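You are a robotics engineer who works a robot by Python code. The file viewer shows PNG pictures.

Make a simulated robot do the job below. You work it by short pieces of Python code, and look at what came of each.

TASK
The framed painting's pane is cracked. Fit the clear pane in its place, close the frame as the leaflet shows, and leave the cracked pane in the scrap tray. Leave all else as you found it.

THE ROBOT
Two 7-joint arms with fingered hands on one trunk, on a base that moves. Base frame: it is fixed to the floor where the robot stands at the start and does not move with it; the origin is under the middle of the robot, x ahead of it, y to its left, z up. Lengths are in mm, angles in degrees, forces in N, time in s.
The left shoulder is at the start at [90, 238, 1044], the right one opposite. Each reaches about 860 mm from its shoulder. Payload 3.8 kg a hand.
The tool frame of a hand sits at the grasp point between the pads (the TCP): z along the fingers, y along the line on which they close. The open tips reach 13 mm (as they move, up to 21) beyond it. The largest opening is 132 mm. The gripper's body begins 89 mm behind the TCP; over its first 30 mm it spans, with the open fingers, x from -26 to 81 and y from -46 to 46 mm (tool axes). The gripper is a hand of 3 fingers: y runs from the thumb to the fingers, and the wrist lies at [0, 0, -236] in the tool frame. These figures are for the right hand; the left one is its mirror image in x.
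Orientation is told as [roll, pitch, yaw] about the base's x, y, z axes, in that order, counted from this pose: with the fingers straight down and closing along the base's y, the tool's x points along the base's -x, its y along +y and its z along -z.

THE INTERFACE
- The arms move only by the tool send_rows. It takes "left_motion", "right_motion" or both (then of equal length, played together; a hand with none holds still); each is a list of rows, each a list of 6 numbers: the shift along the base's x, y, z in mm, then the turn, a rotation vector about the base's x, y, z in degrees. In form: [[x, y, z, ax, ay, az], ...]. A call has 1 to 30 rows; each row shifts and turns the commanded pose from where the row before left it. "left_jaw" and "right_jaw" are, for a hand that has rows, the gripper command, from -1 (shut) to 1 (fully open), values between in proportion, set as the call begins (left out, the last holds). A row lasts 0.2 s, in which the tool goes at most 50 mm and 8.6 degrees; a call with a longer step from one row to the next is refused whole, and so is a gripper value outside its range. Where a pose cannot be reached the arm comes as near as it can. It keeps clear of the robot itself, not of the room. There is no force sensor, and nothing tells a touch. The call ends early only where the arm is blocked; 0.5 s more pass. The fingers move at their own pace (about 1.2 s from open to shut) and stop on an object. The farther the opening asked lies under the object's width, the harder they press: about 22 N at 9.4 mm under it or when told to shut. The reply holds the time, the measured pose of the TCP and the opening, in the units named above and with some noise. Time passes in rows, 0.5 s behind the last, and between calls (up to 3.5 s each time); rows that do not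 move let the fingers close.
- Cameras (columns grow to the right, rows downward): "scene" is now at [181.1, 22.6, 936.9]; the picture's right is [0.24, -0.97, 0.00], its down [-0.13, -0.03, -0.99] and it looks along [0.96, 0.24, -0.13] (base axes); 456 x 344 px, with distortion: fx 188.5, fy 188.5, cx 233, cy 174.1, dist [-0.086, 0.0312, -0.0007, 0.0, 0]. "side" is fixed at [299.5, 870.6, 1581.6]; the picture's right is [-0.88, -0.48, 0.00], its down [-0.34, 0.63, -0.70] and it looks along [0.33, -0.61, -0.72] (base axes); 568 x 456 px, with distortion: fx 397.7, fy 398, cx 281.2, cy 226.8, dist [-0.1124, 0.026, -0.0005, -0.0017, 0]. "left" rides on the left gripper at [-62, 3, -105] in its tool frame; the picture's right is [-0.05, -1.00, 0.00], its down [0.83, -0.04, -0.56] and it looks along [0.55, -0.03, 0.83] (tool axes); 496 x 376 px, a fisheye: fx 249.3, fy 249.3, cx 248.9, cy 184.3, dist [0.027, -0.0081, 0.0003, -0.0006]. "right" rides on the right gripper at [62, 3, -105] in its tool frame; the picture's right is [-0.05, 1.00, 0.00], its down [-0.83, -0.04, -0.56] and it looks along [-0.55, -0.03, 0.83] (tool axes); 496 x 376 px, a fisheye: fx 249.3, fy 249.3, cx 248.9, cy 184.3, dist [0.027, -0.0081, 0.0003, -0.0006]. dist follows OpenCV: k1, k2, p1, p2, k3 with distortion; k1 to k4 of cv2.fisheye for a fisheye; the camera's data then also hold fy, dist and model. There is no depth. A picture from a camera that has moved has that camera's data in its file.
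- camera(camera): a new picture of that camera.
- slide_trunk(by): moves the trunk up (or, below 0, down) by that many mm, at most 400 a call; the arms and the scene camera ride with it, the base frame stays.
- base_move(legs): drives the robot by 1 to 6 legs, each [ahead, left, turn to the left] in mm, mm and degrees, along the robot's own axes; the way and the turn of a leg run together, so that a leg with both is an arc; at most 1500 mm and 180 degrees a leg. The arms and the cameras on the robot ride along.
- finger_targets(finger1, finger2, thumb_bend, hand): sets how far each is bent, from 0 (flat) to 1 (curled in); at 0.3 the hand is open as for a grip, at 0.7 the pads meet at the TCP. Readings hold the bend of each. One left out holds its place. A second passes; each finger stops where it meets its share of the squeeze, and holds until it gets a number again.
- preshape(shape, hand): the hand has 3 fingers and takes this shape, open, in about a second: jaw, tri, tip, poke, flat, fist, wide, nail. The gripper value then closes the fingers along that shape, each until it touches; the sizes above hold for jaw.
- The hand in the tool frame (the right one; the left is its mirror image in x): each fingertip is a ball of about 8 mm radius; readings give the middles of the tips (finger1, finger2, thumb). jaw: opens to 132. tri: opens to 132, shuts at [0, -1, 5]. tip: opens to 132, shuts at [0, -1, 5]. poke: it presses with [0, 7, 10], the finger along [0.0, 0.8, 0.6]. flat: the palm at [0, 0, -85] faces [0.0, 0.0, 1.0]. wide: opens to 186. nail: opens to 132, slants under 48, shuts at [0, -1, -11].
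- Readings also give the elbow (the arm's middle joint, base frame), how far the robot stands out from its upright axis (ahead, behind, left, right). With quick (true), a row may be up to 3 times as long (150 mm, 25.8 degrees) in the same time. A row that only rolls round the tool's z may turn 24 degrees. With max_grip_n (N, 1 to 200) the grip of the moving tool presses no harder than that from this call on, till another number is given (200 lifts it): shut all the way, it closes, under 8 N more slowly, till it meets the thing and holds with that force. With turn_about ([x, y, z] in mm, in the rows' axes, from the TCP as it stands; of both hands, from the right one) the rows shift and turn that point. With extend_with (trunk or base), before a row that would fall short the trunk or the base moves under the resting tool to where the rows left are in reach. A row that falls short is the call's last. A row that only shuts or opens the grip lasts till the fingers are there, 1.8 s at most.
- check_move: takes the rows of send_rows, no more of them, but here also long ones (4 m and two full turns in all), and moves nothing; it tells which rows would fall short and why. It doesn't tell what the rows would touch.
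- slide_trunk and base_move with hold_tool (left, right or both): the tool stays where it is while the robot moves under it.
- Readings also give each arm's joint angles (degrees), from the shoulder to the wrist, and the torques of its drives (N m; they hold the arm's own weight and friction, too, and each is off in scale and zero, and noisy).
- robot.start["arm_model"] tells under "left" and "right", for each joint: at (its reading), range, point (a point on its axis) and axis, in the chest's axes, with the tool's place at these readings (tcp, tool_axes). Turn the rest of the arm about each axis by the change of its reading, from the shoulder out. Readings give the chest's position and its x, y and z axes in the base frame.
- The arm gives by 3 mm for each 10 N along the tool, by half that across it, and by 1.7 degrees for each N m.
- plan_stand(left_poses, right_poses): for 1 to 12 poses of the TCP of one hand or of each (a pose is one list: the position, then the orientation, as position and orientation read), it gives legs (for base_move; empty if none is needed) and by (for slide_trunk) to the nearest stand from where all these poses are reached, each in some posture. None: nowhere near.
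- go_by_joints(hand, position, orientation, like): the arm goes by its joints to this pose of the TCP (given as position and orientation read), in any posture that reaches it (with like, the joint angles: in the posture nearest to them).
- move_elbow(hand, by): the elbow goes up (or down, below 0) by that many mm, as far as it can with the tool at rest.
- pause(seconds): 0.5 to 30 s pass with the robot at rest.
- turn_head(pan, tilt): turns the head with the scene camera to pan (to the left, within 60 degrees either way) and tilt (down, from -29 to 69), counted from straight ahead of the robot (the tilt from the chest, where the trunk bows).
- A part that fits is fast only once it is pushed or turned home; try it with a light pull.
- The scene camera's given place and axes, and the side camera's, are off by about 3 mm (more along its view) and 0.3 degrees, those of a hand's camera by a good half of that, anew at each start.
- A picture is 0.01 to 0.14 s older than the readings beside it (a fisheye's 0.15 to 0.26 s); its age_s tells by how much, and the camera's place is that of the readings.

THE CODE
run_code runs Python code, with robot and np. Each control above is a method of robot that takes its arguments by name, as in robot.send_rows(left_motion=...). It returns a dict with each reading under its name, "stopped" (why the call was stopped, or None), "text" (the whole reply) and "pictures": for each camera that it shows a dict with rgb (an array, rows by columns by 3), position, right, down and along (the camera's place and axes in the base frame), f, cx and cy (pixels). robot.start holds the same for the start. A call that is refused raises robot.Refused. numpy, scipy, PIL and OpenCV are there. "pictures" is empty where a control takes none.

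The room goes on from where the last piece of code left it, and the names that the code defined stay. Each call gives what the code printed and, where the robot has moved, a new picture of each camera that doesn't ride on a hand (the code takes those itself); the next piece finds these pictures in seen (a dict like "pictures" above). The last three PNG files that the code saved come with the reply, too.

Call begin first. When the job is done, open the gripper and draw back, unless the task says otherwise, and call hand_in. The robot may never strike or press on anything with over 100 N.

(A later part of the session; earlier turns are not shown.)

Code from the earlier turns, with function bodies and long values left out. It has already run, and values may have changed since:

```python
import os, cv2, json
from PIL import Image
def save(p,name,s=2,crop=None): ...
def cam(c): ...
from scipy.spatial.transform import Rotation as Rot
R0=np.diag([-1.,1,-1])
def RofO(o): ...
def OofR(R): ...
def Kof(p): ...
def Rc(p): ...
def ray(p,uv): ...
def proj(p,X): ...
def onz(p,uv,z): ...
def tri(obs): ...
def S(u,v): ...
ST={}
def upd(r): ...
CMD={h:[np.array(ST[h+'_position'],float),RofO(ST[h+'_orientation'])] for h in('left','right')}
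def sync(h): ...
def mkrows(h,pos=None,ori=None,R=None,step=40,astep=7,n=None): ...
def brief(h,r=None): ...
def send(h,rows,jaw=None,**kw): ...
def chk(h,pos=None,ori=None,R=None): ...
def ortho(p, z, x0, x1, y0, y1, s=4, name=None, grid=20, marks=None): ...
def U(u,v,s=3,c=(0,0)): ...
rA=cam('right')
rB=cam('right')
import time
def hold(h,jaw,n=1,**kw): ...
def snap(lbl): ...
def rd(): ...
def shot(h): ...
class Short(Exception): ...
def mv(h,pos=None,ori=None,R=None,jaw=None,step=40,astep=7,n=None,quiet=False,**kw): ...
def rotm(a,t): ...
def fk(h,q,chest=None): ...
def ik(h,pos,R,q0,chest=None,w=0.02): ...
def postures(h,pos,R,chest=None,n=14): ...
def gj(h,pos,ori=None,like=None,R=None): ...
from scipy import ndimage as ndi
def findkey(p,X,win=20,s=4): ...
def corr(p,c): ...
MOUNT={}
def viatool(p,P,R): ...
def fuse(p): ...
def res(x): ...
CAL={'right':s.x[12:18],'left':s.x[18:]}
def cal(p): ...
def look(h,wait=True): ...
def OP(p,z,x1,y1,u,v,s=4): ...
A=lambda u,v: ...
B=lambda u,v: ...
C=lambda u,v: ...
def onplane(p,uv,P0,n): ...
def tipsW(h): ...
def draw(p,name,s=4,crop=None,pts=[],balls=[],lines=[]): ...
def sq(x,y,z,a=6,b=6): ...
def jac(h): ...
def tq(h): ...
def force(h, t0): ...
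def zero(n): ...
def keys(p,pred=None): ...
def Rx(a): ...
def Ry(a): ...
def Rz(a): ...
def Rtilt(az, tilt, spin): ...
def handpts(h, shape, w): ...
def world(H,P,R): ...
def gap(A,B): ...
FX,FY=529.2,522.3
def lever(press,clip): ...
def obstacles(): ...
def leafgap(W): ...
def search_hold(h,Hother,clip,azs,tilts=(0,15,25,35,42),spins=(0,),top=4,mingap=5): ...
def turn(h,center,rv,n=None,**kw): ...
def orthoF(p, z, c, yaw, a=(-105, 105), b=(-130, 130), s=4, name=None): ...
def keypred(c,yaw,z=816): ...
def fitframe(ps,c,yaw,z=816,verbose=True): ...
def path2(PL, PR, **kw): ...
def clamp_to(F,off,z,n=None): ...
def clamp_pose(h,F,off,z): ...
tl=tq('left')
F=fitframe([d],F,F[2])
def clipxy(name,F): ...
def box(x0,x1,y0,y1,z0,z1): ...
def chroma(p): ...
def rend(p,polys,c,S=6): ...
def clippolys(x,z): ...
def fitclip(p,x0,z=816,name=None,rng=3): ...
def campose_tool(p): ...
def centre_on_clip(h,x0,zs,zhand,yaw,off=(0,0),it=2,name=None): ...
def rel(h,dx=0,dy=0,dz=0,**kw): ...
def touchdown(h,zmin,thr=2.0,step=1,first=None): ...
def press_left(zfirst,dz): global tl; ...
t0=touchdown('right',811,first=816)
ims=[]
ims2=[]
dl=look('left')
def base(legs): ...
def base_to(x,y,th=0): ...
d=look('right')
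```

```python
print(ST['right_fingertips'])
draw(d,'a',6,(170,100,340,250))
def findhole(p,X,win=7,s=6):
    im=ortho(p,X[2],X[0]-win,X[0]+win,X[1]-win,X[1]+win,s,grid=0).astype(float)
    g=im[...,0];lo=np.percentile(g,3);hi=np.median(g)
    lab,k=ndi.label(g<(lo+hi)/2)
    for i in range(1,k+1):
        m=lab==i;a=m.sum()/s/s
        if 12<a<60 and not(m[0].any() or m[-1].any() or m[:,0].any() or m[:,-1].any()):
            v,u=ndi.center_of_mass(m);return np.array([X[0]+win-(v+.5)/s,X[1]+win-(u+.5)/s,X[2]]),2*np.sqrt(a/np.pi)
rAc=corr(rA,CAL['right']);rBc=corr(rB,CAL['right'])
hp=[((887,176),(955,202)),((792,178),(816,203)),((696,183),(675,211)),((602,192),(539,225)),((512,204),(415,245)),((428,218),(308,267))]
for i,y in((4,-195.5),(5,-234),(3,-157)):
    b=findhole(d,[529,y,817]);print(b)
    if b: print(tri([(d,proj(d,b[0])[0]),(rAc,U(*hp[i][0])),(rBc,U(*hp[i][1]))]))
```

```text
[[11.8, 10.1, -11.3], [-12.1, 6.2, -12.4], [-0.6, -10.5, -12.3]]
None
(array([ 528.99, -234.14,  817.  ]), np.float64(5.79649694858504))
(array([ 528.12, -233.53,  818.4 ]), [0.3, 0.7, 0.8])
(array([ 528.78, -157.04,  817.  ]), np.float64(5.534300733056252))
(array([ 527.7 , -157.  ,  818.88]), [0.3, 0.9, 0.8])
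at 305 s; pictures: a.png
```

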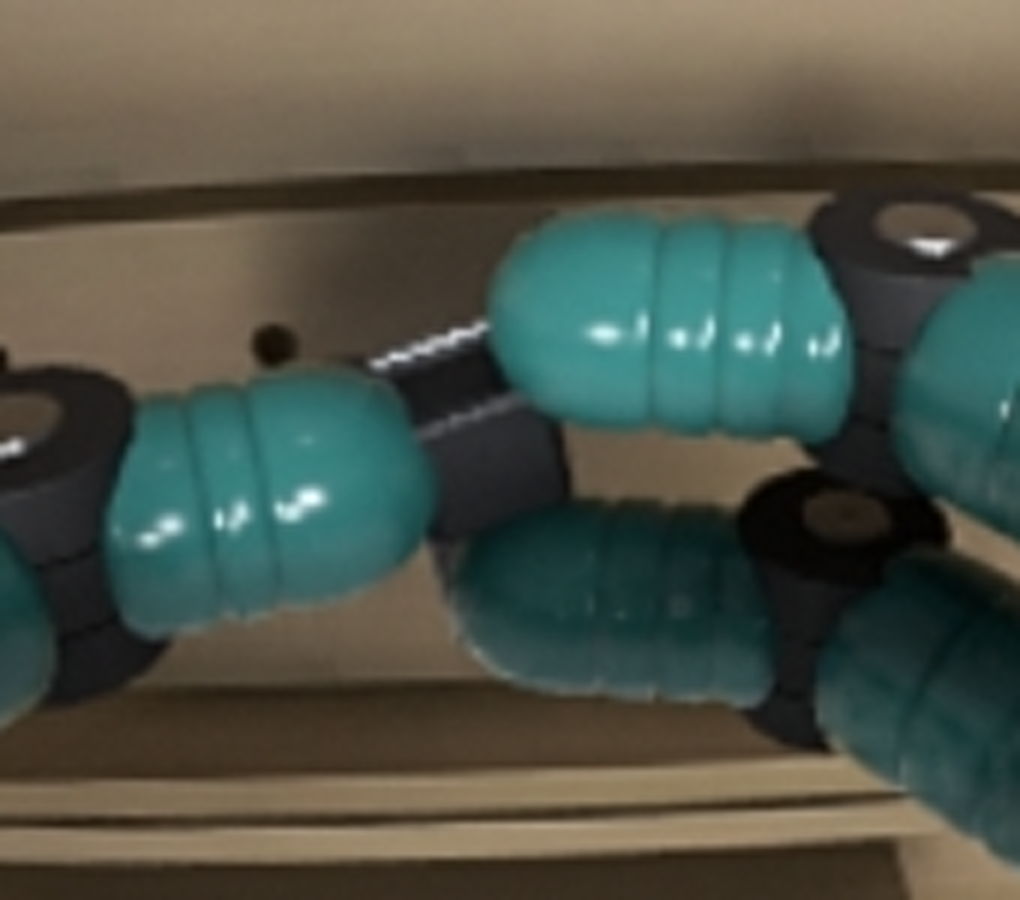

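```python
def toolcam(p):
    P,R=campose_tool(p);q=dict(p)
    q['position']=R.T@(p['position']-P)
    for k in('right','down','along'): q[k]=R.T@p[k]
    return q
def upcam(p):
    # camera in an upright frame riding with the tool (axes as base at yaw 0), origin TCP
    q=toolcam(p)
    for k in('position','right','down','along'): q[k]=R0@q[k]
    return q
uc=upcam(d)
I=lambda u,v:U(u,v,6,(170,100))
print(onz(uc,[I(373,367),I(490,323)],3.8),onz(uc,[I(420,437),I(520,398),I(565,450),I(571,495),I(435,542)],11.5))
i1=ortho(uc,3.8,-25,25,-25,25,12,grid=5);i2=ortho(uc,11.5,-25,25,-25,25,12,grid=5)
Image.fromarray(np.hstack([i1,i2])).save('a.png')
```

```text
[[-4.49 -7.41  3.8 ]
 [-7.76  1.72  3.8 ]] [[-2.67 -3.69 11.5 ]
 [-5.54  3.69 11.5 ]
 [-1.    6.81 11.5 ]
 [ 2.97  7.18 11.5 ]
 [ 6.7  -3.23 11.5 ]]
at 305 s; pictures: a.png
```

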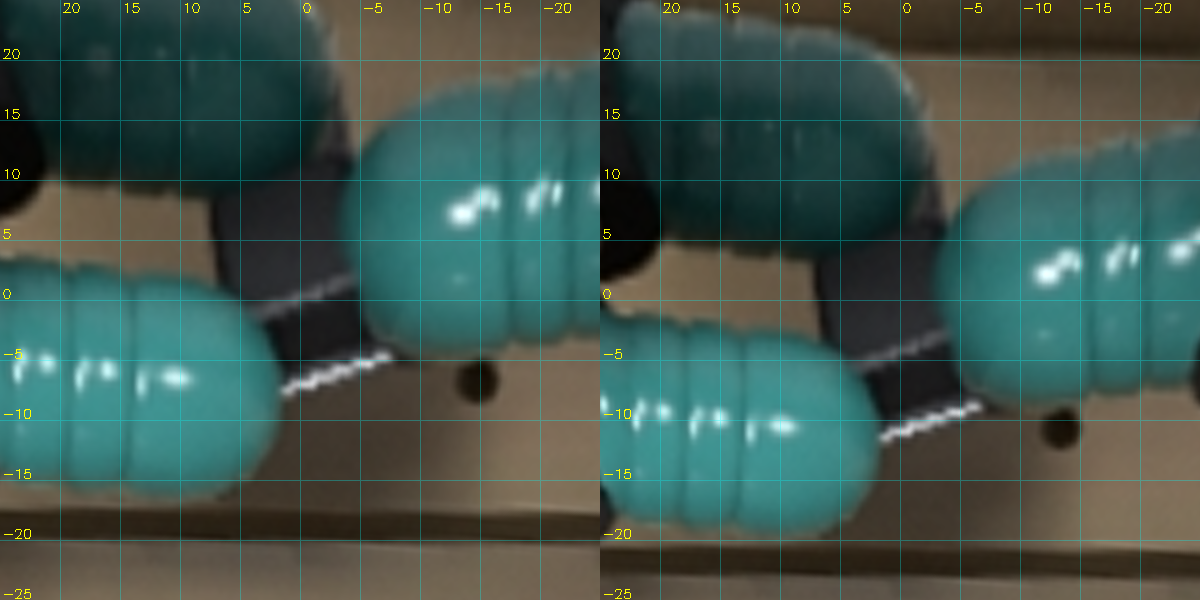

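```python
send('right',zero(1),-1,max_grip_n=6)
ZS=818.2
HOLES=np.array([[527.5+0.12*i,-41.5-38.4*i,ZS] for i in range(6)])
mv('right',[528,-225,850],[0,0,-100],astep=8)
mv('right',[528,-233.5,833])
d=look('right');print(ST['right_fingertips'])
for i in range(6): print(i,findhole(d,HOLES[i]))
print(campose_tool(d)[0])
draw(d,'a',5,(150,20,350,240),pts=HOLES);
```

```text
right pos [528.6, -224.1, 850.2] ori [0.0, 0.2, -100.2] w 2.9 err [0.6 0.9 0.2] stop None
right pos [529.1, -234.1, 833.2] ori [0.1, 0.2, -100.1] w 2.9 err [ 1.1 -0.6  0.2] stop None
[[11.8, 10.1, -11.3], [-12.7, 5.8, -11.1], [-0.3, -12.2, -12.0]]
0 None
1 None
2 None
3 None
4 (array([ 527.08, -194.77,  818.2 ]), np.float64(6.2599907161063575))
5 (array([ 527.08, -232.62,  818.2 ]), np.float64(4.667605737530098))
[ 528.98 -234.    833.18]
at 309 s; pictures: scene, side, a.png
```

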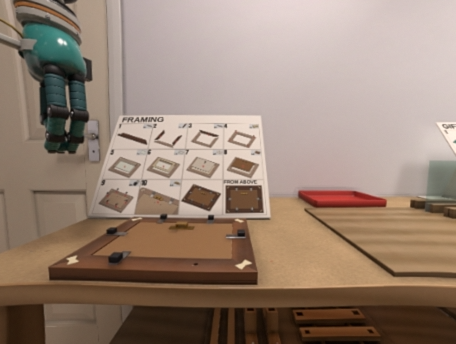

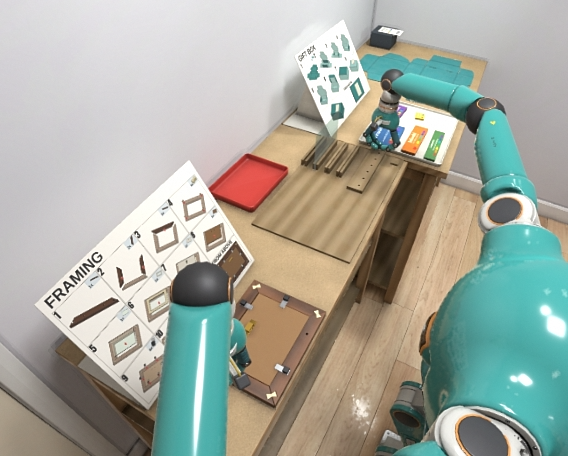

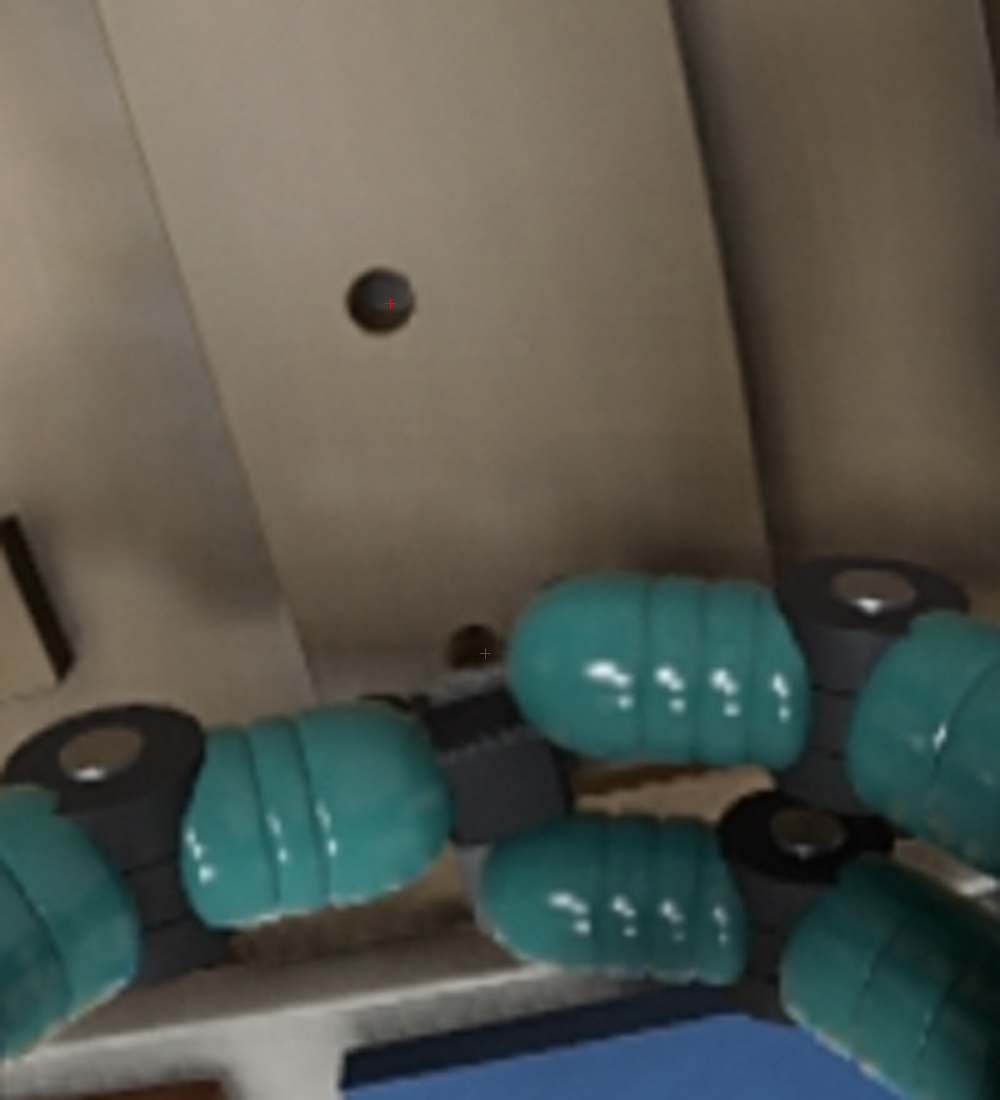

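```python
def servo(h,measure,pin,it=4,tol=0.35):
    for i in range(it+1):
        d=look(h);T=measure(d);P,R=campose_tool(d)
        dl=T[:2]-(P+R@R0@np.r_[pin,0])[:2]
        print('  delta',dl,'z %.1f'%P[2])
        if np.abs(dl).max()<tol or i==it: return d,dl
        rel(h,*np.clip(dl,-4,4))
def m_strip(i,j):
    def f(d):
        b=findhole(d,HOLES[j]);return b[0]+HOLES[i]-HOLES[j]
    return f
HOLES[:,0]=527.1;HOLES[:,1]=-194.8+38.4*(4-np.arange(6))
mv('right',[526.6,-233.3,827.5],step=3)
d,dl=servo('right',m_strip(5,4),[-0.4,0.4])
t0=tq('right');ims=[draw(d,None,4,(205,125,305,215))]
for k in range(5):
    rel('right',dz=-1.5);d=look('right',False);f=force('right',t0)
    print(CMD['right'][0][2],campose_tool(d)[0],f,ST['right_width'],m_strip(5,4)(d)-campose_tool(d)[0]);ims.append(draw(d,None,4,(205,125,305,215)))
    if f[2]<-2.5: break
def tile(ims,name,w=3):
    ims=list(ims)
    while len(ims)%w: ims.append(ims[0]*0)
    Image.fromarray(np.vstack([np.hstack(ims[i:i+w]) for i in range(0,len(ims),w)])).save(name+'.png')
tile(ims,'a')
```

```text
right pos [526.1, -233.4, 827.9] ori [0.1, 0.1, -100.0] w 2.9 err [-0.5 -0.1  0.4] stop None
  delta [-0.44  0.32] z 827.8
  delta [-0.48  0.37] z 827.8
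  delta [-0.48  0.37] z 827.7
  delta [ 0.59 -0.13] z 827.7
  delta [-0.45 -0.23] z 827.2
826.0 [ 526.66 -233.2   825.68] [-0.56  0.01 -0.51] 2.9 [ 0.22  0.35 -7.48]
824.5 [ 526.63 -233.31  825.48] [ 0.73 -0.56 -3.43] 2.9 [ 0.15 -0.66 -7.28]
at 315 s; pictures: scene, side, a.png
```

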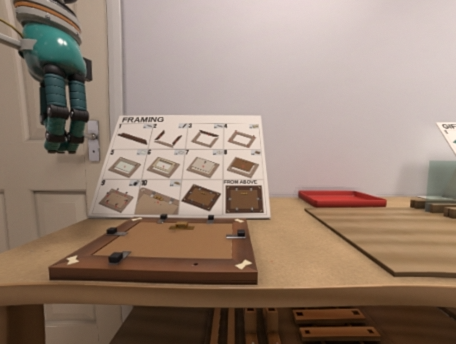

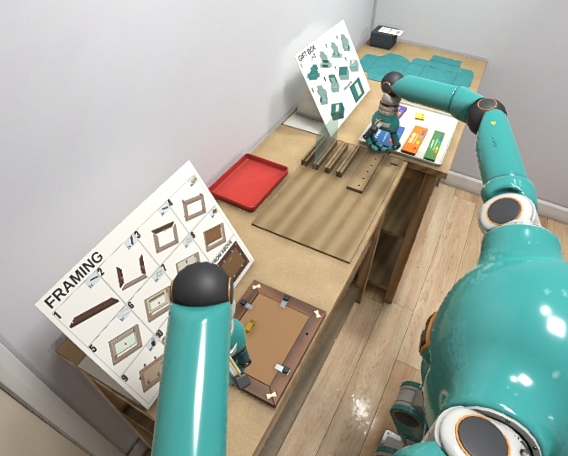

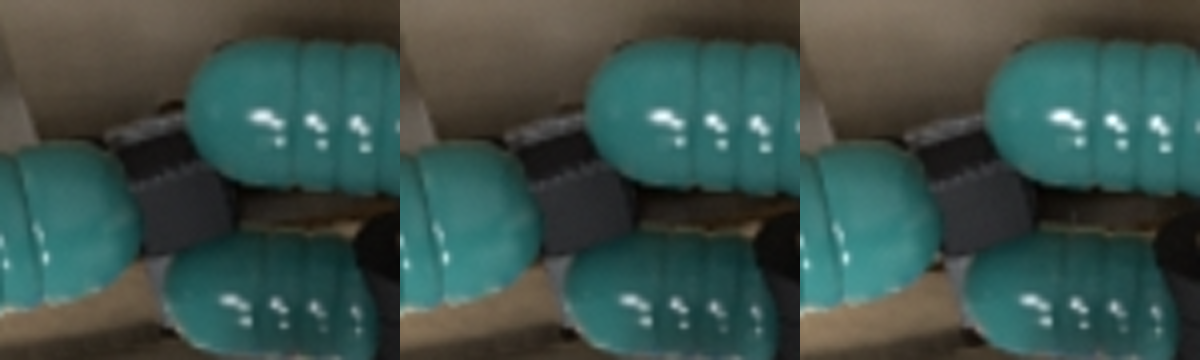

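```python
rel('right',dz=20,step=8)
mv('right',[480,200,920],[0,0,-20],astep=8)
mv('right',[470,360,920],[0,0,-20])
upd(robot.preshape(shape='wide',hand='left'))
RV=Rtilt(90,57,90)
mv('left',[470,600,900],R=RV)
def campos(h,P,R): return np.array(P)+R@MOUNT[h][0]
print(campos('left',[470,430,935],RV),RV@MOUNT['left'][1][:,2])
HRr=world(handpts('right','nail',5),CMD['right'][0],CMD['right'][1])
for y in(440,420,400,380):
    print(y,gap(HRr,world(handpts('left','jaw',186),[470,y,910],RV)),campos('left',[470,y,910],RV))
```

```text
right pos [477.9, 198.9, 918.3] ori [0.2, 0.4, -20.0] w 2.7 err [-2.1 -1.1 -1.7] stop None
right pos [469.4, 360.6, 921.0] ori [0.0, -0.1, -20.1] w 2.6 err [-0.6  0.6  1. ] stop None
left pos [470.1, 599.3, 899.5] ori [0.3, 57.4, 90.6] w 185.1 err [ 0.1 -0.7 -0.5] stop None
[466.82 550.46 940.65] [ 0.03 -1.    0.01]
440 72.2 [466.82 560.46 915.65]
420 57.8 [466.82 540.46 915.65]
400 41.8 [466.82 520.46 915.65]
380 24.5 [466.82 500.46 915.65]
at 324 s; pictures: scene, side
```

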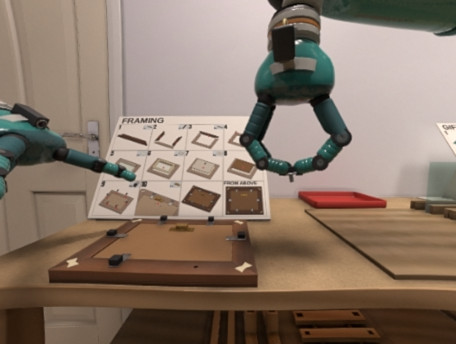

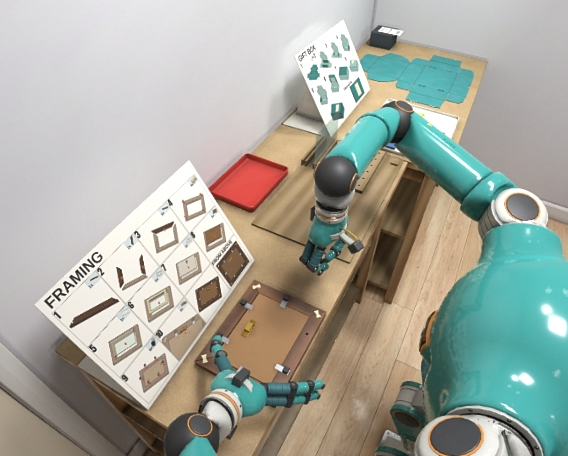

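```python
mv('left',[470,560,930],[0,0,180],astep=8)
mv('left',[470,560,930],[0,0,260],astep=8)
RV=Rtilt(90,85,270)
mv('left',[470,480,900],R=RV)
cp=campos('left',*CMD['left']);print(cp,ST['left_joint angles'])
HLl=world(handpts('left','jaw',186),*CMD['left'])
for yaw in(-20,70):
  for dy in(70,80,90): print(yaw,dy,gap(HLl,world(handpts('right','nail',5),cp+[0,-dy,-5],RofO([0,0,yaw]))))
```

```text
left pos [468.6, 558.6, 929.8] ori [-0.2, 0.2, -179.8] w 185.1 err [-1.4 -1.4 -0.2] stop None
left pos [469.6, 557.6, 930.6] ori [0.1, -0.3, -100.0] w 185.1 err [-0.4 -2.4  0.6] stop None
left pos [469.7, 478.1, 902.3] ori [0.4, -85.1, -90.4] w 185.1 err [-0.3 -1.9  2.3] stop None
[473.18 578.41 969.71] [57.0, 75.0, -42.1, 122.1, 159.3, -32.4, -2.0]
-20 70 12.7
-20 80 21.4
-20 90 29.9
70 70 32.7
70 80 41.9
70 90 51.3
at 333 s; pictures: scene, side
```

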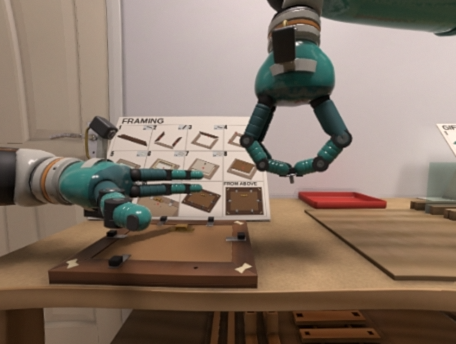

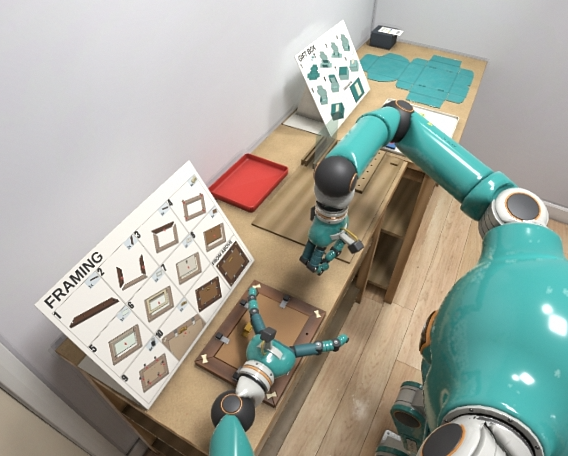

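```python
mv('right',[473,380,972],[0,0,-20])
mv('right',[473,498,970],[0,0,-20],step=25)
v1=look('left');r1=look('right',False)
mv('right',ori=[0,0,70],astep=8)
v2=look('left');r2=look('right',False)
ims=[]
for v,r_ in((v1,r1),(v2,r2)):
    P,R=campose_tool(r_);u=proj(v,P)[0].astype(int);print(u)
    ims.append(draw(v,None,6,(u[0]-60,max(u[1]-40,0),u[0]+60,max(u[1]-40,0)+90),lines=[[P+[0,0,-10],P+[0,0,10]],[P+[-10,0,0],P+[10,0,0]]]))
tile(ims,'a',2);print(ST['right_fingertips'])
```

```text
right pos [471.2, 381.6, 971.7] ori [0.1, 0.1, -20.1] w 2.6 err [-1.8  1.6 -0.3] stop None
right pos [473.3, 498.2, 970.6] ori [-0.1, 0.0, -20.0] w 2.6 err [0.3 0.2 0.6] stop None
right pos [474.3, 496.7, 971.8] ori [0.1, 0.1, 70.1] w 3.0 err [ 1.3 -1.3  1.8] stop None
[251  11]
[251   9]
[[11.8, 10.1, -11.3], [-11.8, 7.4, -11.1], [-0.3, -12.2, -12.0]]
at 339 s; pictures: scene, side, a.png
```

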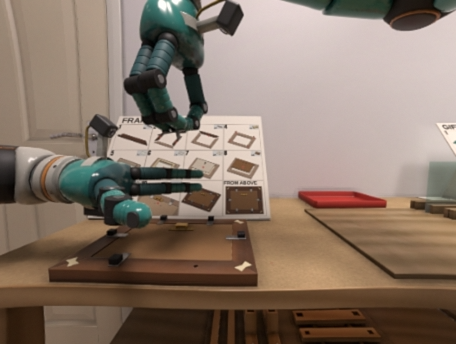

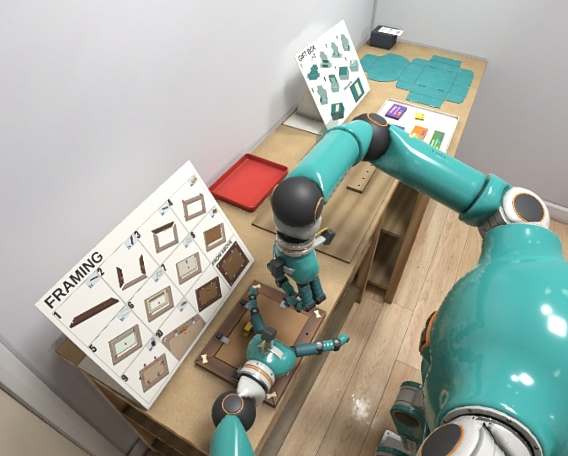

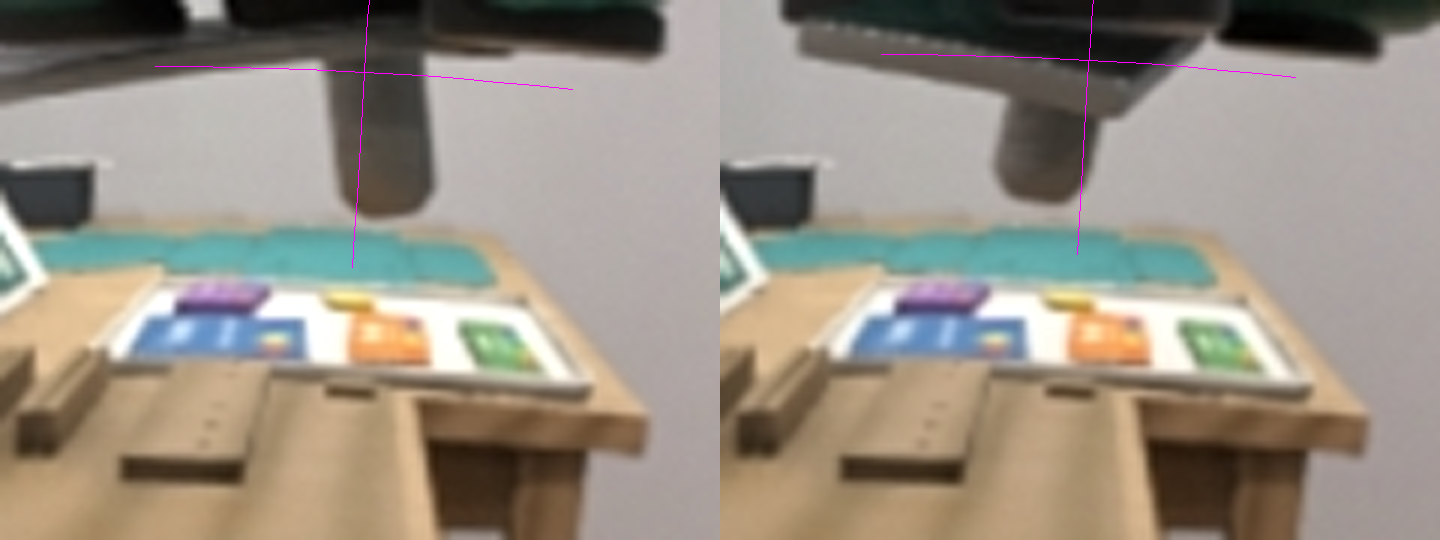

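```python
def planeimg(p,O,ex,ey,a,b,s=10):
    us=a[0]+(np.arange(int((a[1]-a[0])*s))+.5)/s;vs=b[1]-(np.arange(int((b[1]-b[0])*s))+.5)/s
    Uu,Vv=np.meshgrid(us,vs);P=np.array(O)+Uu[...,None]*np.array(ex)+Vv[...,None]*np.array(ey)
    uv=proj(p,P.reshape(-1,3)).astype(np.float32).reshape(Uu.shape+(2,))
    return cv2.remap(p['rgb'],uv[...,0],uv[...,1],cv2.INTER_CUBIC),us,vs
def pinview(v,P):
    dv=P-v['position'];dv[2]=0;dv/=np.linalg.norm(dv);ex=np.cross(dv,[0,0,1.])
    im,us,vs=planeimg(v,P,ex,[0,0,1],(-12,12),(-11,4),16)
    g=im.astype(float).mean(2);bg=np.percentile(g[(vs<-2)&(vs>-8)],80);out=[]
    for z in np.arange(-1.5,-9,-0.25):
        row=g[np.argmin(np.abs(vs-z))];m=(row<bg*0.78)&(np.abs(us)<7)
        lab,k=ndi.label(m)
        if k==0: break
        i=1+np.argmax(ndi.sum(m,lab,range(1,k+1)));w=us[lab==i]
        out.append((z,(w[0]+w[-1])/2,w[-1]-w[0]))
    return ex,np.array(out),im
mv('right',ori=[0,0,-20],astep=8,quiet=True);mv('right',ori=[0,0,-110],astep=8)
v3=look('left');r3=look('right',False)
ims=[]
for v,r_ in((v1,r1),(v2,r2),(v3,r3)):
    P,R=campose_tool(r_);ex,o,im=pinview(v,P);ims.append(im);print((R@R0).T@ex);print(o[::2].T)
tile(ims,'a',3)
```

```text
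right pos [473.2, 497.2, 969.9] ori [0.2, 0.2, -110.1] w 3.0 err [ 0.2 -0.8 -0.1] stop None
[-0.94 -0.34 -0.  ]
[[-1.5  -2.   -2.5  -3.   -3.5  -4.   -4.5  -5.   -5.5  -6.   -6.5  -7.
  -7.5 ]
 [ 0.75  0.84  0.91  1.    1.06  1.16  1.22  1.28  1.38  1.41  1.31  1.38
   0.91]
 [ 4.81  4.88  4.88  4.81  4.81  4.88  4.88  4.88  4.81  4.62  4.19  3.31
   0.88]]
[-0.34  0.94 -0.  ]
[[-1.5  -2.   -2.5  -3.   -3.5  -4.   -4.5  -5.   -5.5  -6.   -6.5  -7.
  -7.5 ]
 [-1.88 -0.81 -0.88 -1.34 -1.59 -1.66 -1.78 -1.84 -1.91 -1.94 -1.91 -1.97
  -1.56]
 [ 9.56  6.56  5.94  5.12  4.75  4.75  4.75  4.75  4.88  4.56  4.25  3.5
   1.69]]
[ 0.34 -0.94  0.  ]
[[-1.5  -2.   -2.5  -3.   -3.5  -4.   -4.5  -5.   -5.5  -6.   -6.5  -7.
  -7.5  -8.   -8.5 ]
 [ 0.62  0.72  0.78  0.91  0.94  0.97  1.03  0.97  0.97  0.91 -0.19 -0.72
   3.62  3.12  3.38]
 [ 4.94  5.    4.88  4.88  4.94  5.    5.    4.88  4.38  3.5   0.44  6.25
   5.06  0.94  0.56]]
at 345 s; pictures: scene, side, a.png
```

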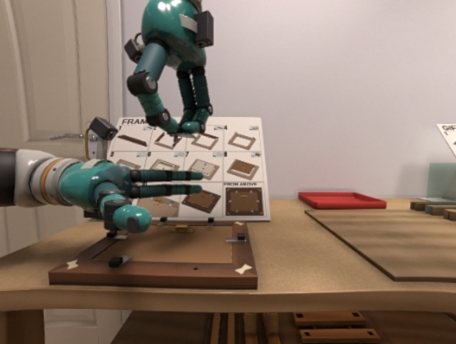

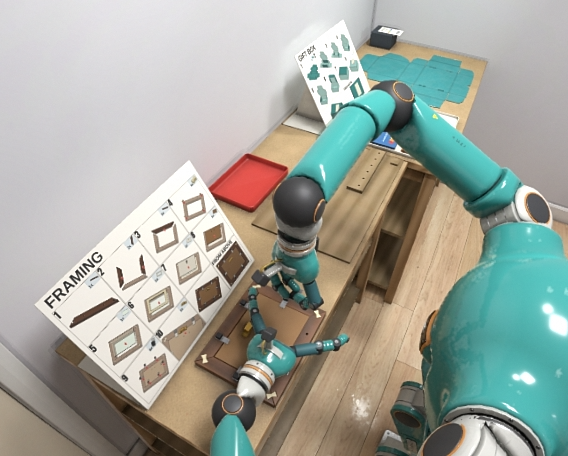

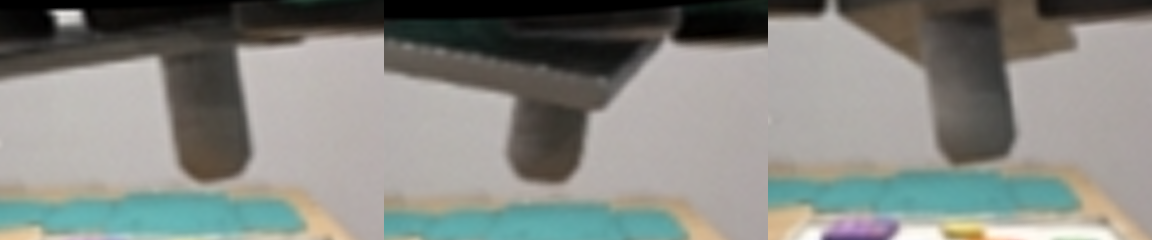

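```python
def servo(h,measure,pin,it=4,tol=0.4):
    pin=np.r_[pin,0][:3]
    for i in range(it+1):
        d=look(h);T=measure(d);P,R=campose_tool(d)
        tip=P+R@R0@pin;dl=T[:2]-tip[:2]
        print('  delta',dl,'tip z %.1f'%tip[2])
        if np.abs(dl).max()<tol or i==it: return d,dl
        rel(h,*np.clip(dl,-4,4))
def alignQ(dv,frac=1):
    dv=np.array(dv,float);dv/=np.linalg.norm(dv);ax=np.cross(dv,[0,0,-1.]);return Rot.from_rotvec(ax*frac).as_matrix()
mv('right',[473,350,970],[0,0,-60],astep=8)
pin=np.array([-1.4,-2.0,-7]);Rh=Rz(-105)@alignQ([-.097,-.173,-1],0.6)@R0
mv('right',[520,-100,900],R=Rh)
tgt=HOLES[5]-Rh@R0@pin
mv('right',tgt+[0,0,25]);mv('right',tgt+[0,0,2.5],step=8)
d,dl=servo('right',m_strip(5,4),pin)
def sink(h,n,measure,pin,step=1.5,thr=2.5,crop=(205,125,305,215)):
    t=tq(h);ims=[]
    for k in range(n):
        rel(h,dz=-step);d=look(h,False);f=force(h,t);P,R=campose_tool(d);tip=P+R@R0@pin
        try: dl=measure(d)-tip
        except Exception: dl=None
        print('  cmd %.1f tipz %.1f'%(CMD[h][0][2],tip[2]),'f',f,'w',ST[h+'_width'],'dl',dl);ims.append(draw(d,None,4,crop))
        if f[2]<-thr: break
    tile(ims,'a');return tip,f
sink('right',6,m_strip(5,4),pin);
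```

```text
right pos [472.5, 347.0, 970.2] ori [-0.1, 0.2, -60.0] w 3.0 err [-0.5 -3.   0.2] stop None
right pos [522.0, -100.0, 901.3] ori [5.8, -3.5, -105.5] w 3.1 err [2.  0.  1.3] stop None
right pos [528.5, -233.5, 848.7] ori [6.0, -3.0, -105.4] w 2.7 err [ 0.43  0.99 -1.74] stop None
right pos [529.5, -234.6, 828.9] ori [6.1, -3.1, -105.3] w 2.7 err [ 1.43 -0.11  0.96] stop None
  delta [-1.06  0.9 ] tip z 820.9
  delta [ 0.09 -0.11] tip z 821.7
  cmd 826.4 tipz 820.6 f [-0.55 -0.04 -0.15] w 3.3 dl [-0.1  -0.19 -2.38]
  cmd 824.9 tipz 818.8 f [-0.59  0.2  -0.19] w 2.6 dl [ 0.05  0.08 -0.58]
  cmd 823.4 tipz 816.8 f [-0.6  -0.08 -0.21] w 2.6 dl [ 0.04 -0.04  1.36]
  cmd 821.9 tipz 815.6 f [-0.62 -0.12  0.27] w 2.6 dl [-0.03 -0.17  2.64]
  cmd 820.4 tipz 813.9 f [-0.93 -0.55 -0.38] w 2.5 dl [-0.02  0.09  4.31]
  cmd 818.9 tipz 811.9 f [-1.02 -0.35 -0.03] w 2.5 dl [ 0.66 -0.02  6.27]
at 357 s; pictures: scene, side, a.png
```

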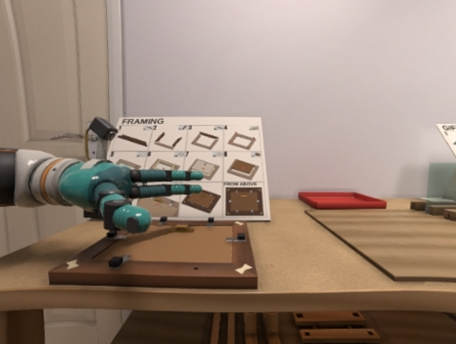

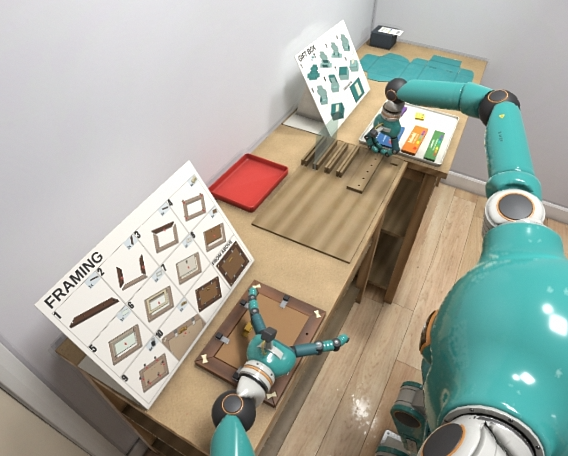

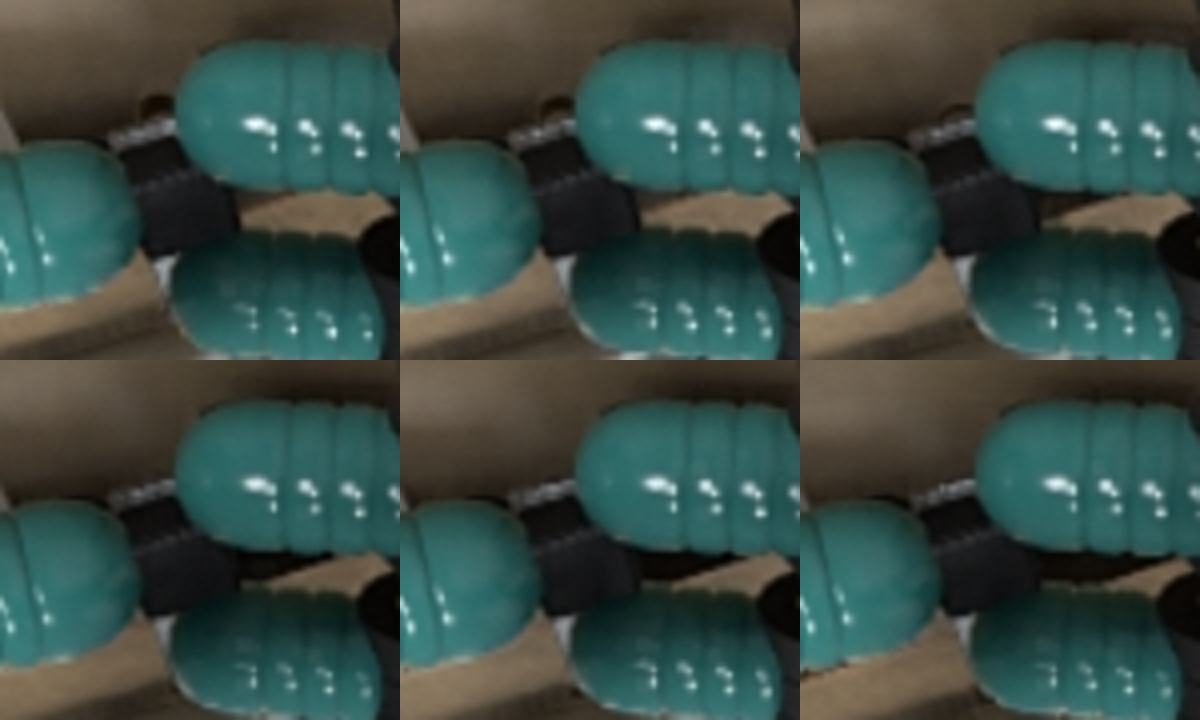

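```python
hold('right',-0.55,4);print(ST['right_width'])
rel('right',dz=14,step=5)
d=look('right');draw(d,'a',5,(150,60,350,240))
x,e,_=fitclip(d,[HOLES[5][0],HOLES[5][1],-85],ZS,name='b');print(x,e)
rel('right',dz=50)
```

```text
30.8
[ 526.45 -234.08  -86.39] 0.05051048685284663
at 362 s; pictures: scene, side, a.png, b.png
```

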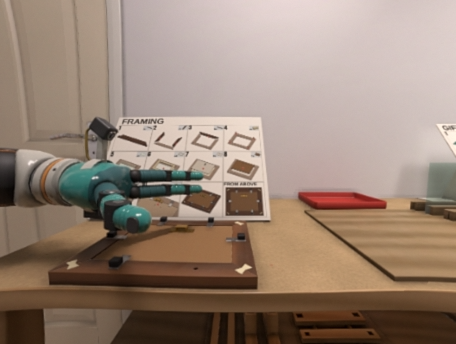

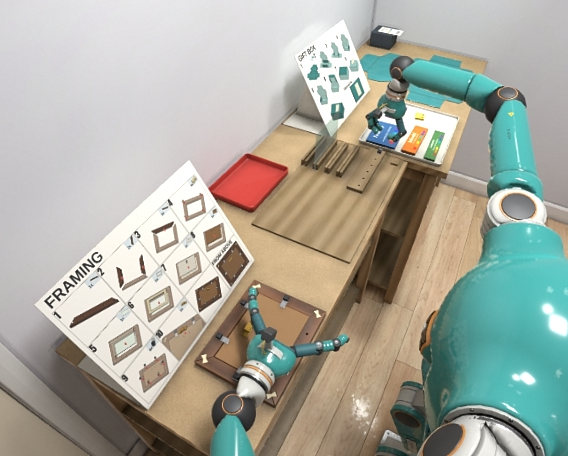

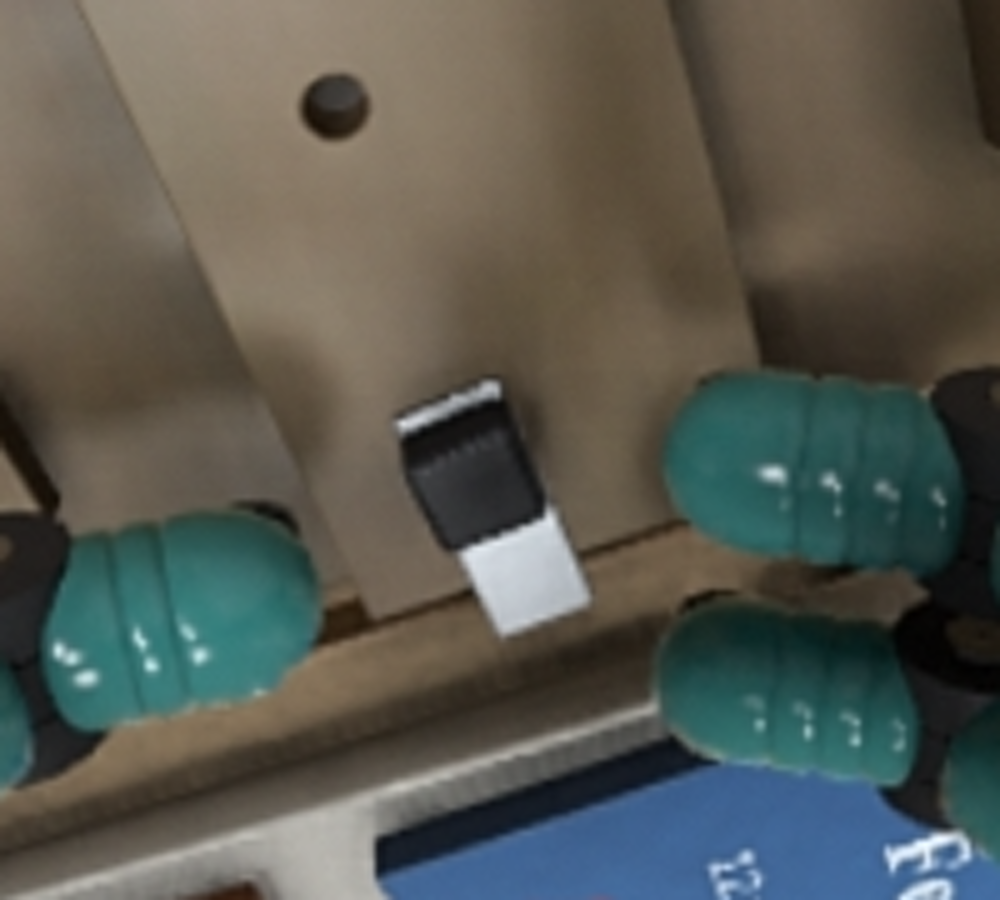

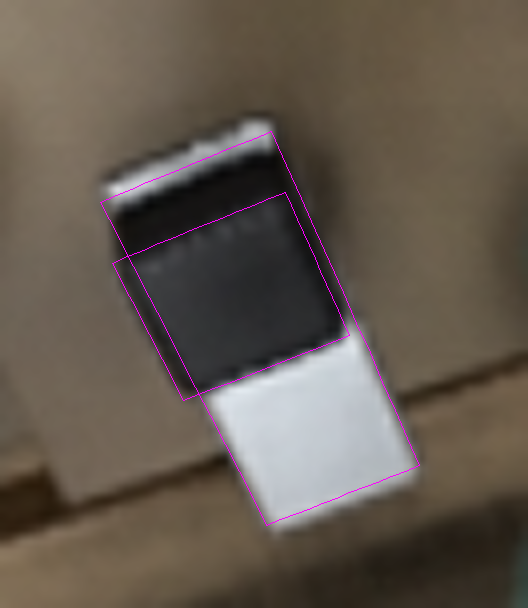

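```python
CLIPM=[box(-7,23.2,-6,6,0,1.8),box(-5.6,5.6,-5.6,5.6,1.5,8.8)]
TABYAW={'NR':0,'NL':0,'FR':180,'FL':180,'R':90,'L':-90}
HANDYAW={'NR':0,'NL':0,'FR':0,'FL':0,'R':90,'L':-90}
def armpts(h,q):
    pts=fk(h,q)[2];e=pts[3];w=pts[5];s=pts[1]
    return np.array([np.r_[e+(w-e)*t,55-12*t] for t in np.linspace(0,1,8)]+[np.r_[s+(e-s)*t,60] for t in np.linspace(0.3,1,5)])
QR0=np.array([125,35,-83,90,97,-82,-10.]);QL0=np.array([120,50,-75,95,110,-80,-20.])
def search_hold(name,h='left',top=3,azs=range(0,360,15),tilts=(20,30,40),pull='right'):
    clip=clipxy(name,F);yaw=HANDYAW[name];Pp=np.r_[clip,812.5];Rp=RofO([0,0,yaw])
    qr,e,m=ik(pull,Pp,Rp,QR0-[0,0,0,0,0,0,yaw])
    Ho=world(handpts(pull,'nail',26),Pp,Rp);Ho=np.vstack([Ho,Ho+[0,0,25,0]]);Ao=armpts(pull,qr)
    Hh=handpts(h,'jaw',-12);c=[];ob=obstacles()
    for az in azs:
      for t in tilts:
        for yw in range(60,300,20):
          R=Rtilt(az,t,yw);W0=world(Hh,[0,0,0],R);low=W0[np.argmin(W0[:,2]-W0[:,3])]
          if np.linalg.norm(low[:3])>20: continue
          lean=abs(np.sin(np.radians(yw-az)))*t
          for x in np.arange(FX-80,FX+81,10):
            for y in np.arange(FY-100,FY+101,10):
              L=lever((x,y),clip)
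              if L>1.8 or np.hypot(x-clip[0],y-clip[1])<35: continue
              c.append((L+t*0.003+lean*0.004,L,az,t,yw,np.array([x-low[0],y-low[1],816-low[2]+low[3]]),R,W0))
    c.sort(key=lambda a:a[0]);out=[];bad=set();t0_=time.time()
    for _,L,az,t,yw,P,R,W0 in c:
        if (az,t,yw) in bad: continue
        if time.time()-t0_>25: break
        W=W0+np.r_[P,0]
        if gap(W,ob)<4 or leafgap(W)<15: continue
        g=gap(W,Ho)
        if g<8 or gap(W,Ao)<15: continue
        q,e,m=ik(h,P,R,QL0+[0,0,0,0,0,0,yw-180]);bad.add((az,t,yw))
        if e>1 or m<12: continue
        A=armpts(h,q);g2=min(gap(A,Ho),gap(A,Ao))
        if g2<20 or leafgap(A)<20 or (A[:,2]-A[:,3]).min()<840: continue
        out.append((P,R,yw));print(name,'lever %.2f'%L,az,t,yw,P,'gap',g,g2,q.round(),'m %.0f'%m)
        if len(out)>=top:break
    return out
F=np.array([529.3,521.3,0.1]);FX,FY=F[:2]
HOLD={}
for nm in('NL','R'): HOLD[nm]=search_hold(nm)
```

```text
NL lever 1.29 30 40 220 [484.07 538.15 835.65] gap 8.1 68.2 [103.  61. -72.  93. 128. -89.   3.] m 26
NL lever 1.29 0 40 200 [483.35 559.08 835.52] gap 8.1 45.7 [117.  52. -91.  85. 130. -99. -15.] m 16
NL lever 1.29 15 40 220 [484.58 546.66 835.36] gap 10.2 59.9 [110.  56. -82.  88. 130. -95.   4.] m 20
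R lever 1.25 60 30 60 [537.09 453.47 834.33] gap 8.9 68.1 [  97.   51.  -57.   96.  106.  -81. -147.] m 25
R lever 1.25 60 40 60 [538.04 455.12 835.54] gap 12.2 106.1 [  90.   51.  -50.   92.  111.  -82. -153.] m 19
R lever 1.25 75 30 60 [536.1  453.89 834.38] gap 9.8 69.7 [  95.   55.  -56.  104.  101.  -74. -144.] m 28
at 362 s; pictures: none, as the robot has not moved
```

```python
for nm in('L','FR','FL'): HOLD[nm]=search_hold(nm,tilts=(20,30,40,47))
```

```text
FR lever 1.29 195 47 200 [572.74 465.37 836.03] gap 9.5 72.2 [ 132.   35. -104.  121.   55.  -91.   49.] m 23
FR lever 1.29 210 47 220 [570.88 466.89 835.8 ] gap 8.2 51.0 [ 137.   28. -108.  111.   68.  -93.   64.] m 22
FR lever 1.29 210 40 240 [568.88 469.99 833.87] gap 8.4 37.6 [ 135.   33. -103.  112.   70.  -91.   79.] m 24
FL lever 1.29 210 47 240 [567.81 569.37 834.28] gap 9.4 42.4 [ 132.   46. -109.  127.   58.  -95.   83.] m 17
FL lever 1.40 210 47 220 [560.88 576.89 835.8 ] gap 11.1 50.4 [ 133.   47. -110.  129.   58.  -95.   64.] m 15
FL lever 1.40 210 40 240 [558.88 569.99 833.87] gap 10.9 32.9 [ 130.   51. -104.  127.   62.  -92.   77.] m 17
at 362 s; pictures: none, as the robot has not moved
```

```python
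def yawof(h):
    return OofR(CMD[h][1])[2]
def left_park(yw=180):
    mv('left',[470,700,960],[0,0,yw],quiet=True,astep=8)
def place_holder(h,P,R,back=(0,0,45)):
    global TH
    mv(h,np.array(P)+back,R=R,quiet=True,astep=8)
    mv(h,np.array(P)+[0,0,6],quiet=True,step=10)
    TH=tq(h);rel(h,dz=-6,step=3)
    for i in range(6):
        rel(h,dz=-2 if i<2 else -1);f=force(h,TH)
        if f[2]<-9: break
    print('holder',ST[h+'_position'],f,CMD[h][0][2]-P[2])
def grasp_clip(h,x0,zs,yaw,off,N,press=0.7):
    x,d=centre_on_clip(h,x0,zs,zs+5,yaw,off=off,it=3)
    t=touchdown(h,zs-5.5,first=zs+0.5)
    rel(h,dz=-press)
    send(h,zero(1),-1,max_grip_n=N);hold(h,-1,2)
    print('grip',ST[h+'_width'],ST[h+'_fingertips'])
    return x,t
def even(h):
    t=np.array(ST[h+'_fingertips']);return min(t[0,1],t[1,1])>8.5 and t[2,1]<-10.5
def pull_clip(h,t,zs=816):
    ims=[];z0=ST[h+'_position'][2];free=False
    for dz in(2,2,1.5,1,1,1,1,1,1):
        rel(h,dz=dz);f=force(h,t);up=ST[h+'_position'][2]-z0
        print('  cmd %.1f up %.1f'%(CMD[h][0][2],up),ST[h+'_width'],f)
        if not even(h): print('slip',ST[h+'_fingertips']);return False
        if up>3.8 and f[2]<5: free=True;break
    if not free: return False
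    send(h,zero(1),-1,max_grip_n=5)
    mv(h,np.r_[CMD[h][0][:2],zs+17],step=3,quiet=True)
    print('out',ST[h+'_width'],ST[h+'_fingertips']);return True
hold('right',-0.62,2)
mv('right',[480,250,930],[0,0,0],astep=8)
mv('left',[470,560,930],[0,0,260],astep=8,quiet=True)
upd(robot.preshape(shape='jaw',hand='left'));hold('left',-1,7)
mv('left',[500,640,950],[0,0,220],quiet=True)
mv('right',[470,490,900],[0,0,0])
d=look('right');F=fitframe([d],F,F[2])
mv('right',[400,470,900],quiet=True)
P,R,yw=HOLD['NL'][2];place_holder('left',P+[2,0,0],R)
c=clipxy('NL',F)
mv('right',[405,c[1],850],quiet=True);mv('right',[c[0],c[1],838],quiet=True,step=15)
x,t0=grasp_clip('right',[c[0],c[1],F[2]],816,0,(1.5,0),18)
d=look('right');draw(d,'a',6,(170,100,340,250));
```

```text
right pos [478.6, 248.2, 931.2] ori [-0.2, 0.1, 0.2] w 25.0 err [-1.4 -1.8  1.2] stop None
right pos [471.6, 489.6, 900.2] ori [-0.2, 0.2, 0.0] w 25.0 err [ 1.6 -0.4  0.2] stop None
frame [528.96 520.25   0.18] n 3 res [-0.1  0.4 -0.1 -0.3  0.2 -0.1]
holder [486.6, 543.4, 831.6] [  0.66   1.9  -10.72] -8.0
  clip [450.46 568.69   0.67] fit 0.020 delta [2.   1.22] z 823.2
  clip [450.58 568.7    0.44] fit 0.022 delta [ 0.09 -0.31] z 821.8
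  z 815.5 read 816.3 f 0.9
  z 814.5 read 815.5 f 1.7
  z 813.5 read 815.5 f 1.9
  z 812.5 read 814.7 f 1.4
  z 811.5 read 813.0 f 0.3
  z 810.5 read 812.6 f -2.6
grip 8.2 [[12.1, 11.1, -11.6], [-11.7, 10.9, -11.6], [-0.7, -12.4, -13.4]]
at 397 s; pictures: scene, side, a.png
```

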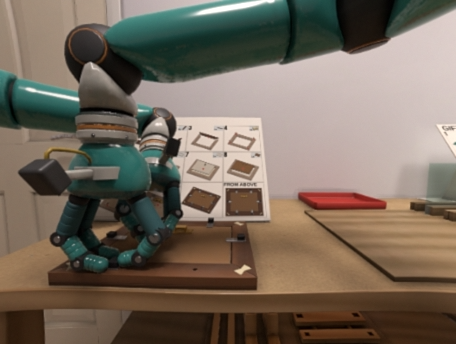

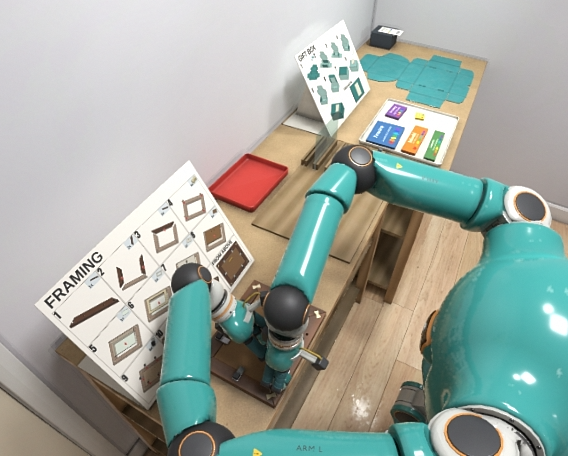

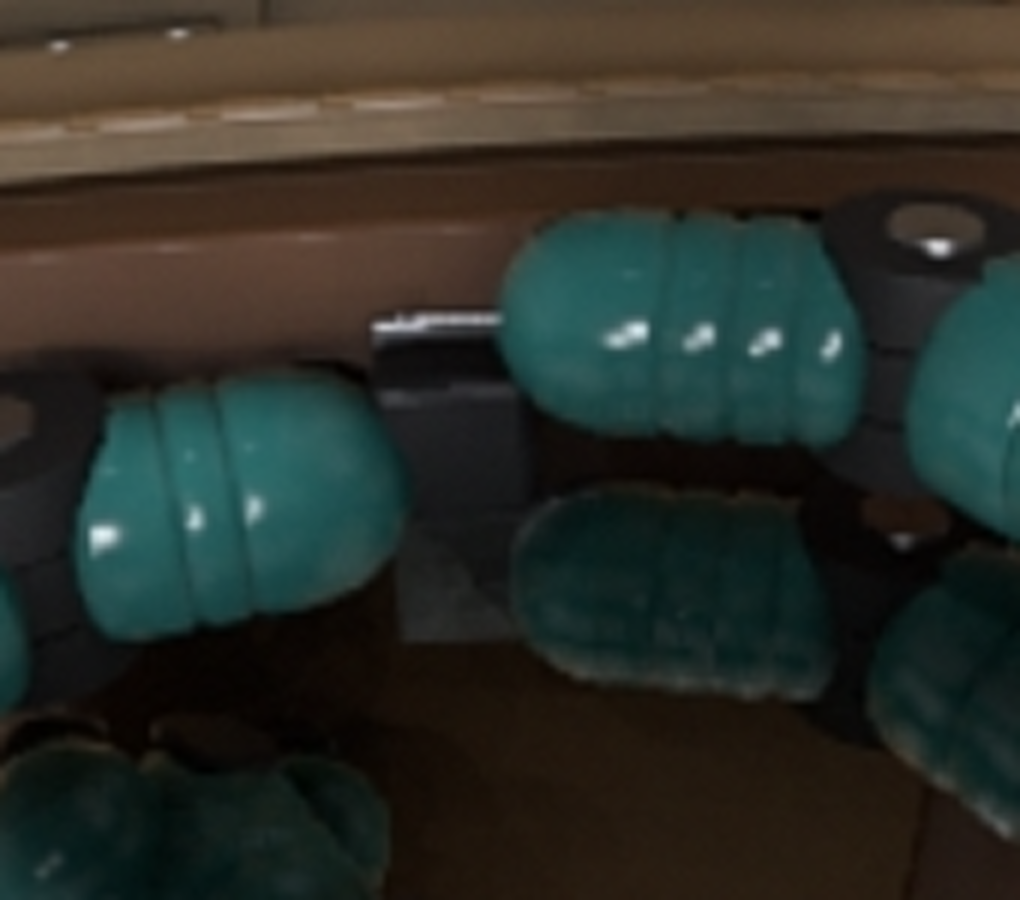

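```python
ok=pull_clip('right',t0);print(ok)
ref=look('right');draw(ref,'a',6,(170,100,340,250));
```

```text
cmd 811.8 up -0.4 7.1 [ 1.01 -3.66  1.3 ]
  cmd 813.8 up 0.6 6.3 [-0.69 -2.38  5.17]
  cmd 815.3 up 4.0 5.7 [ 0.46 -3.47  3.51]
out 7.5 [[12.3, 11.0, -11.5], [-12.7, 9.5, -11.0], [-0.3, -14.5, -11.5]]
True
at 401 s; pictures: scene, side, a.png
```

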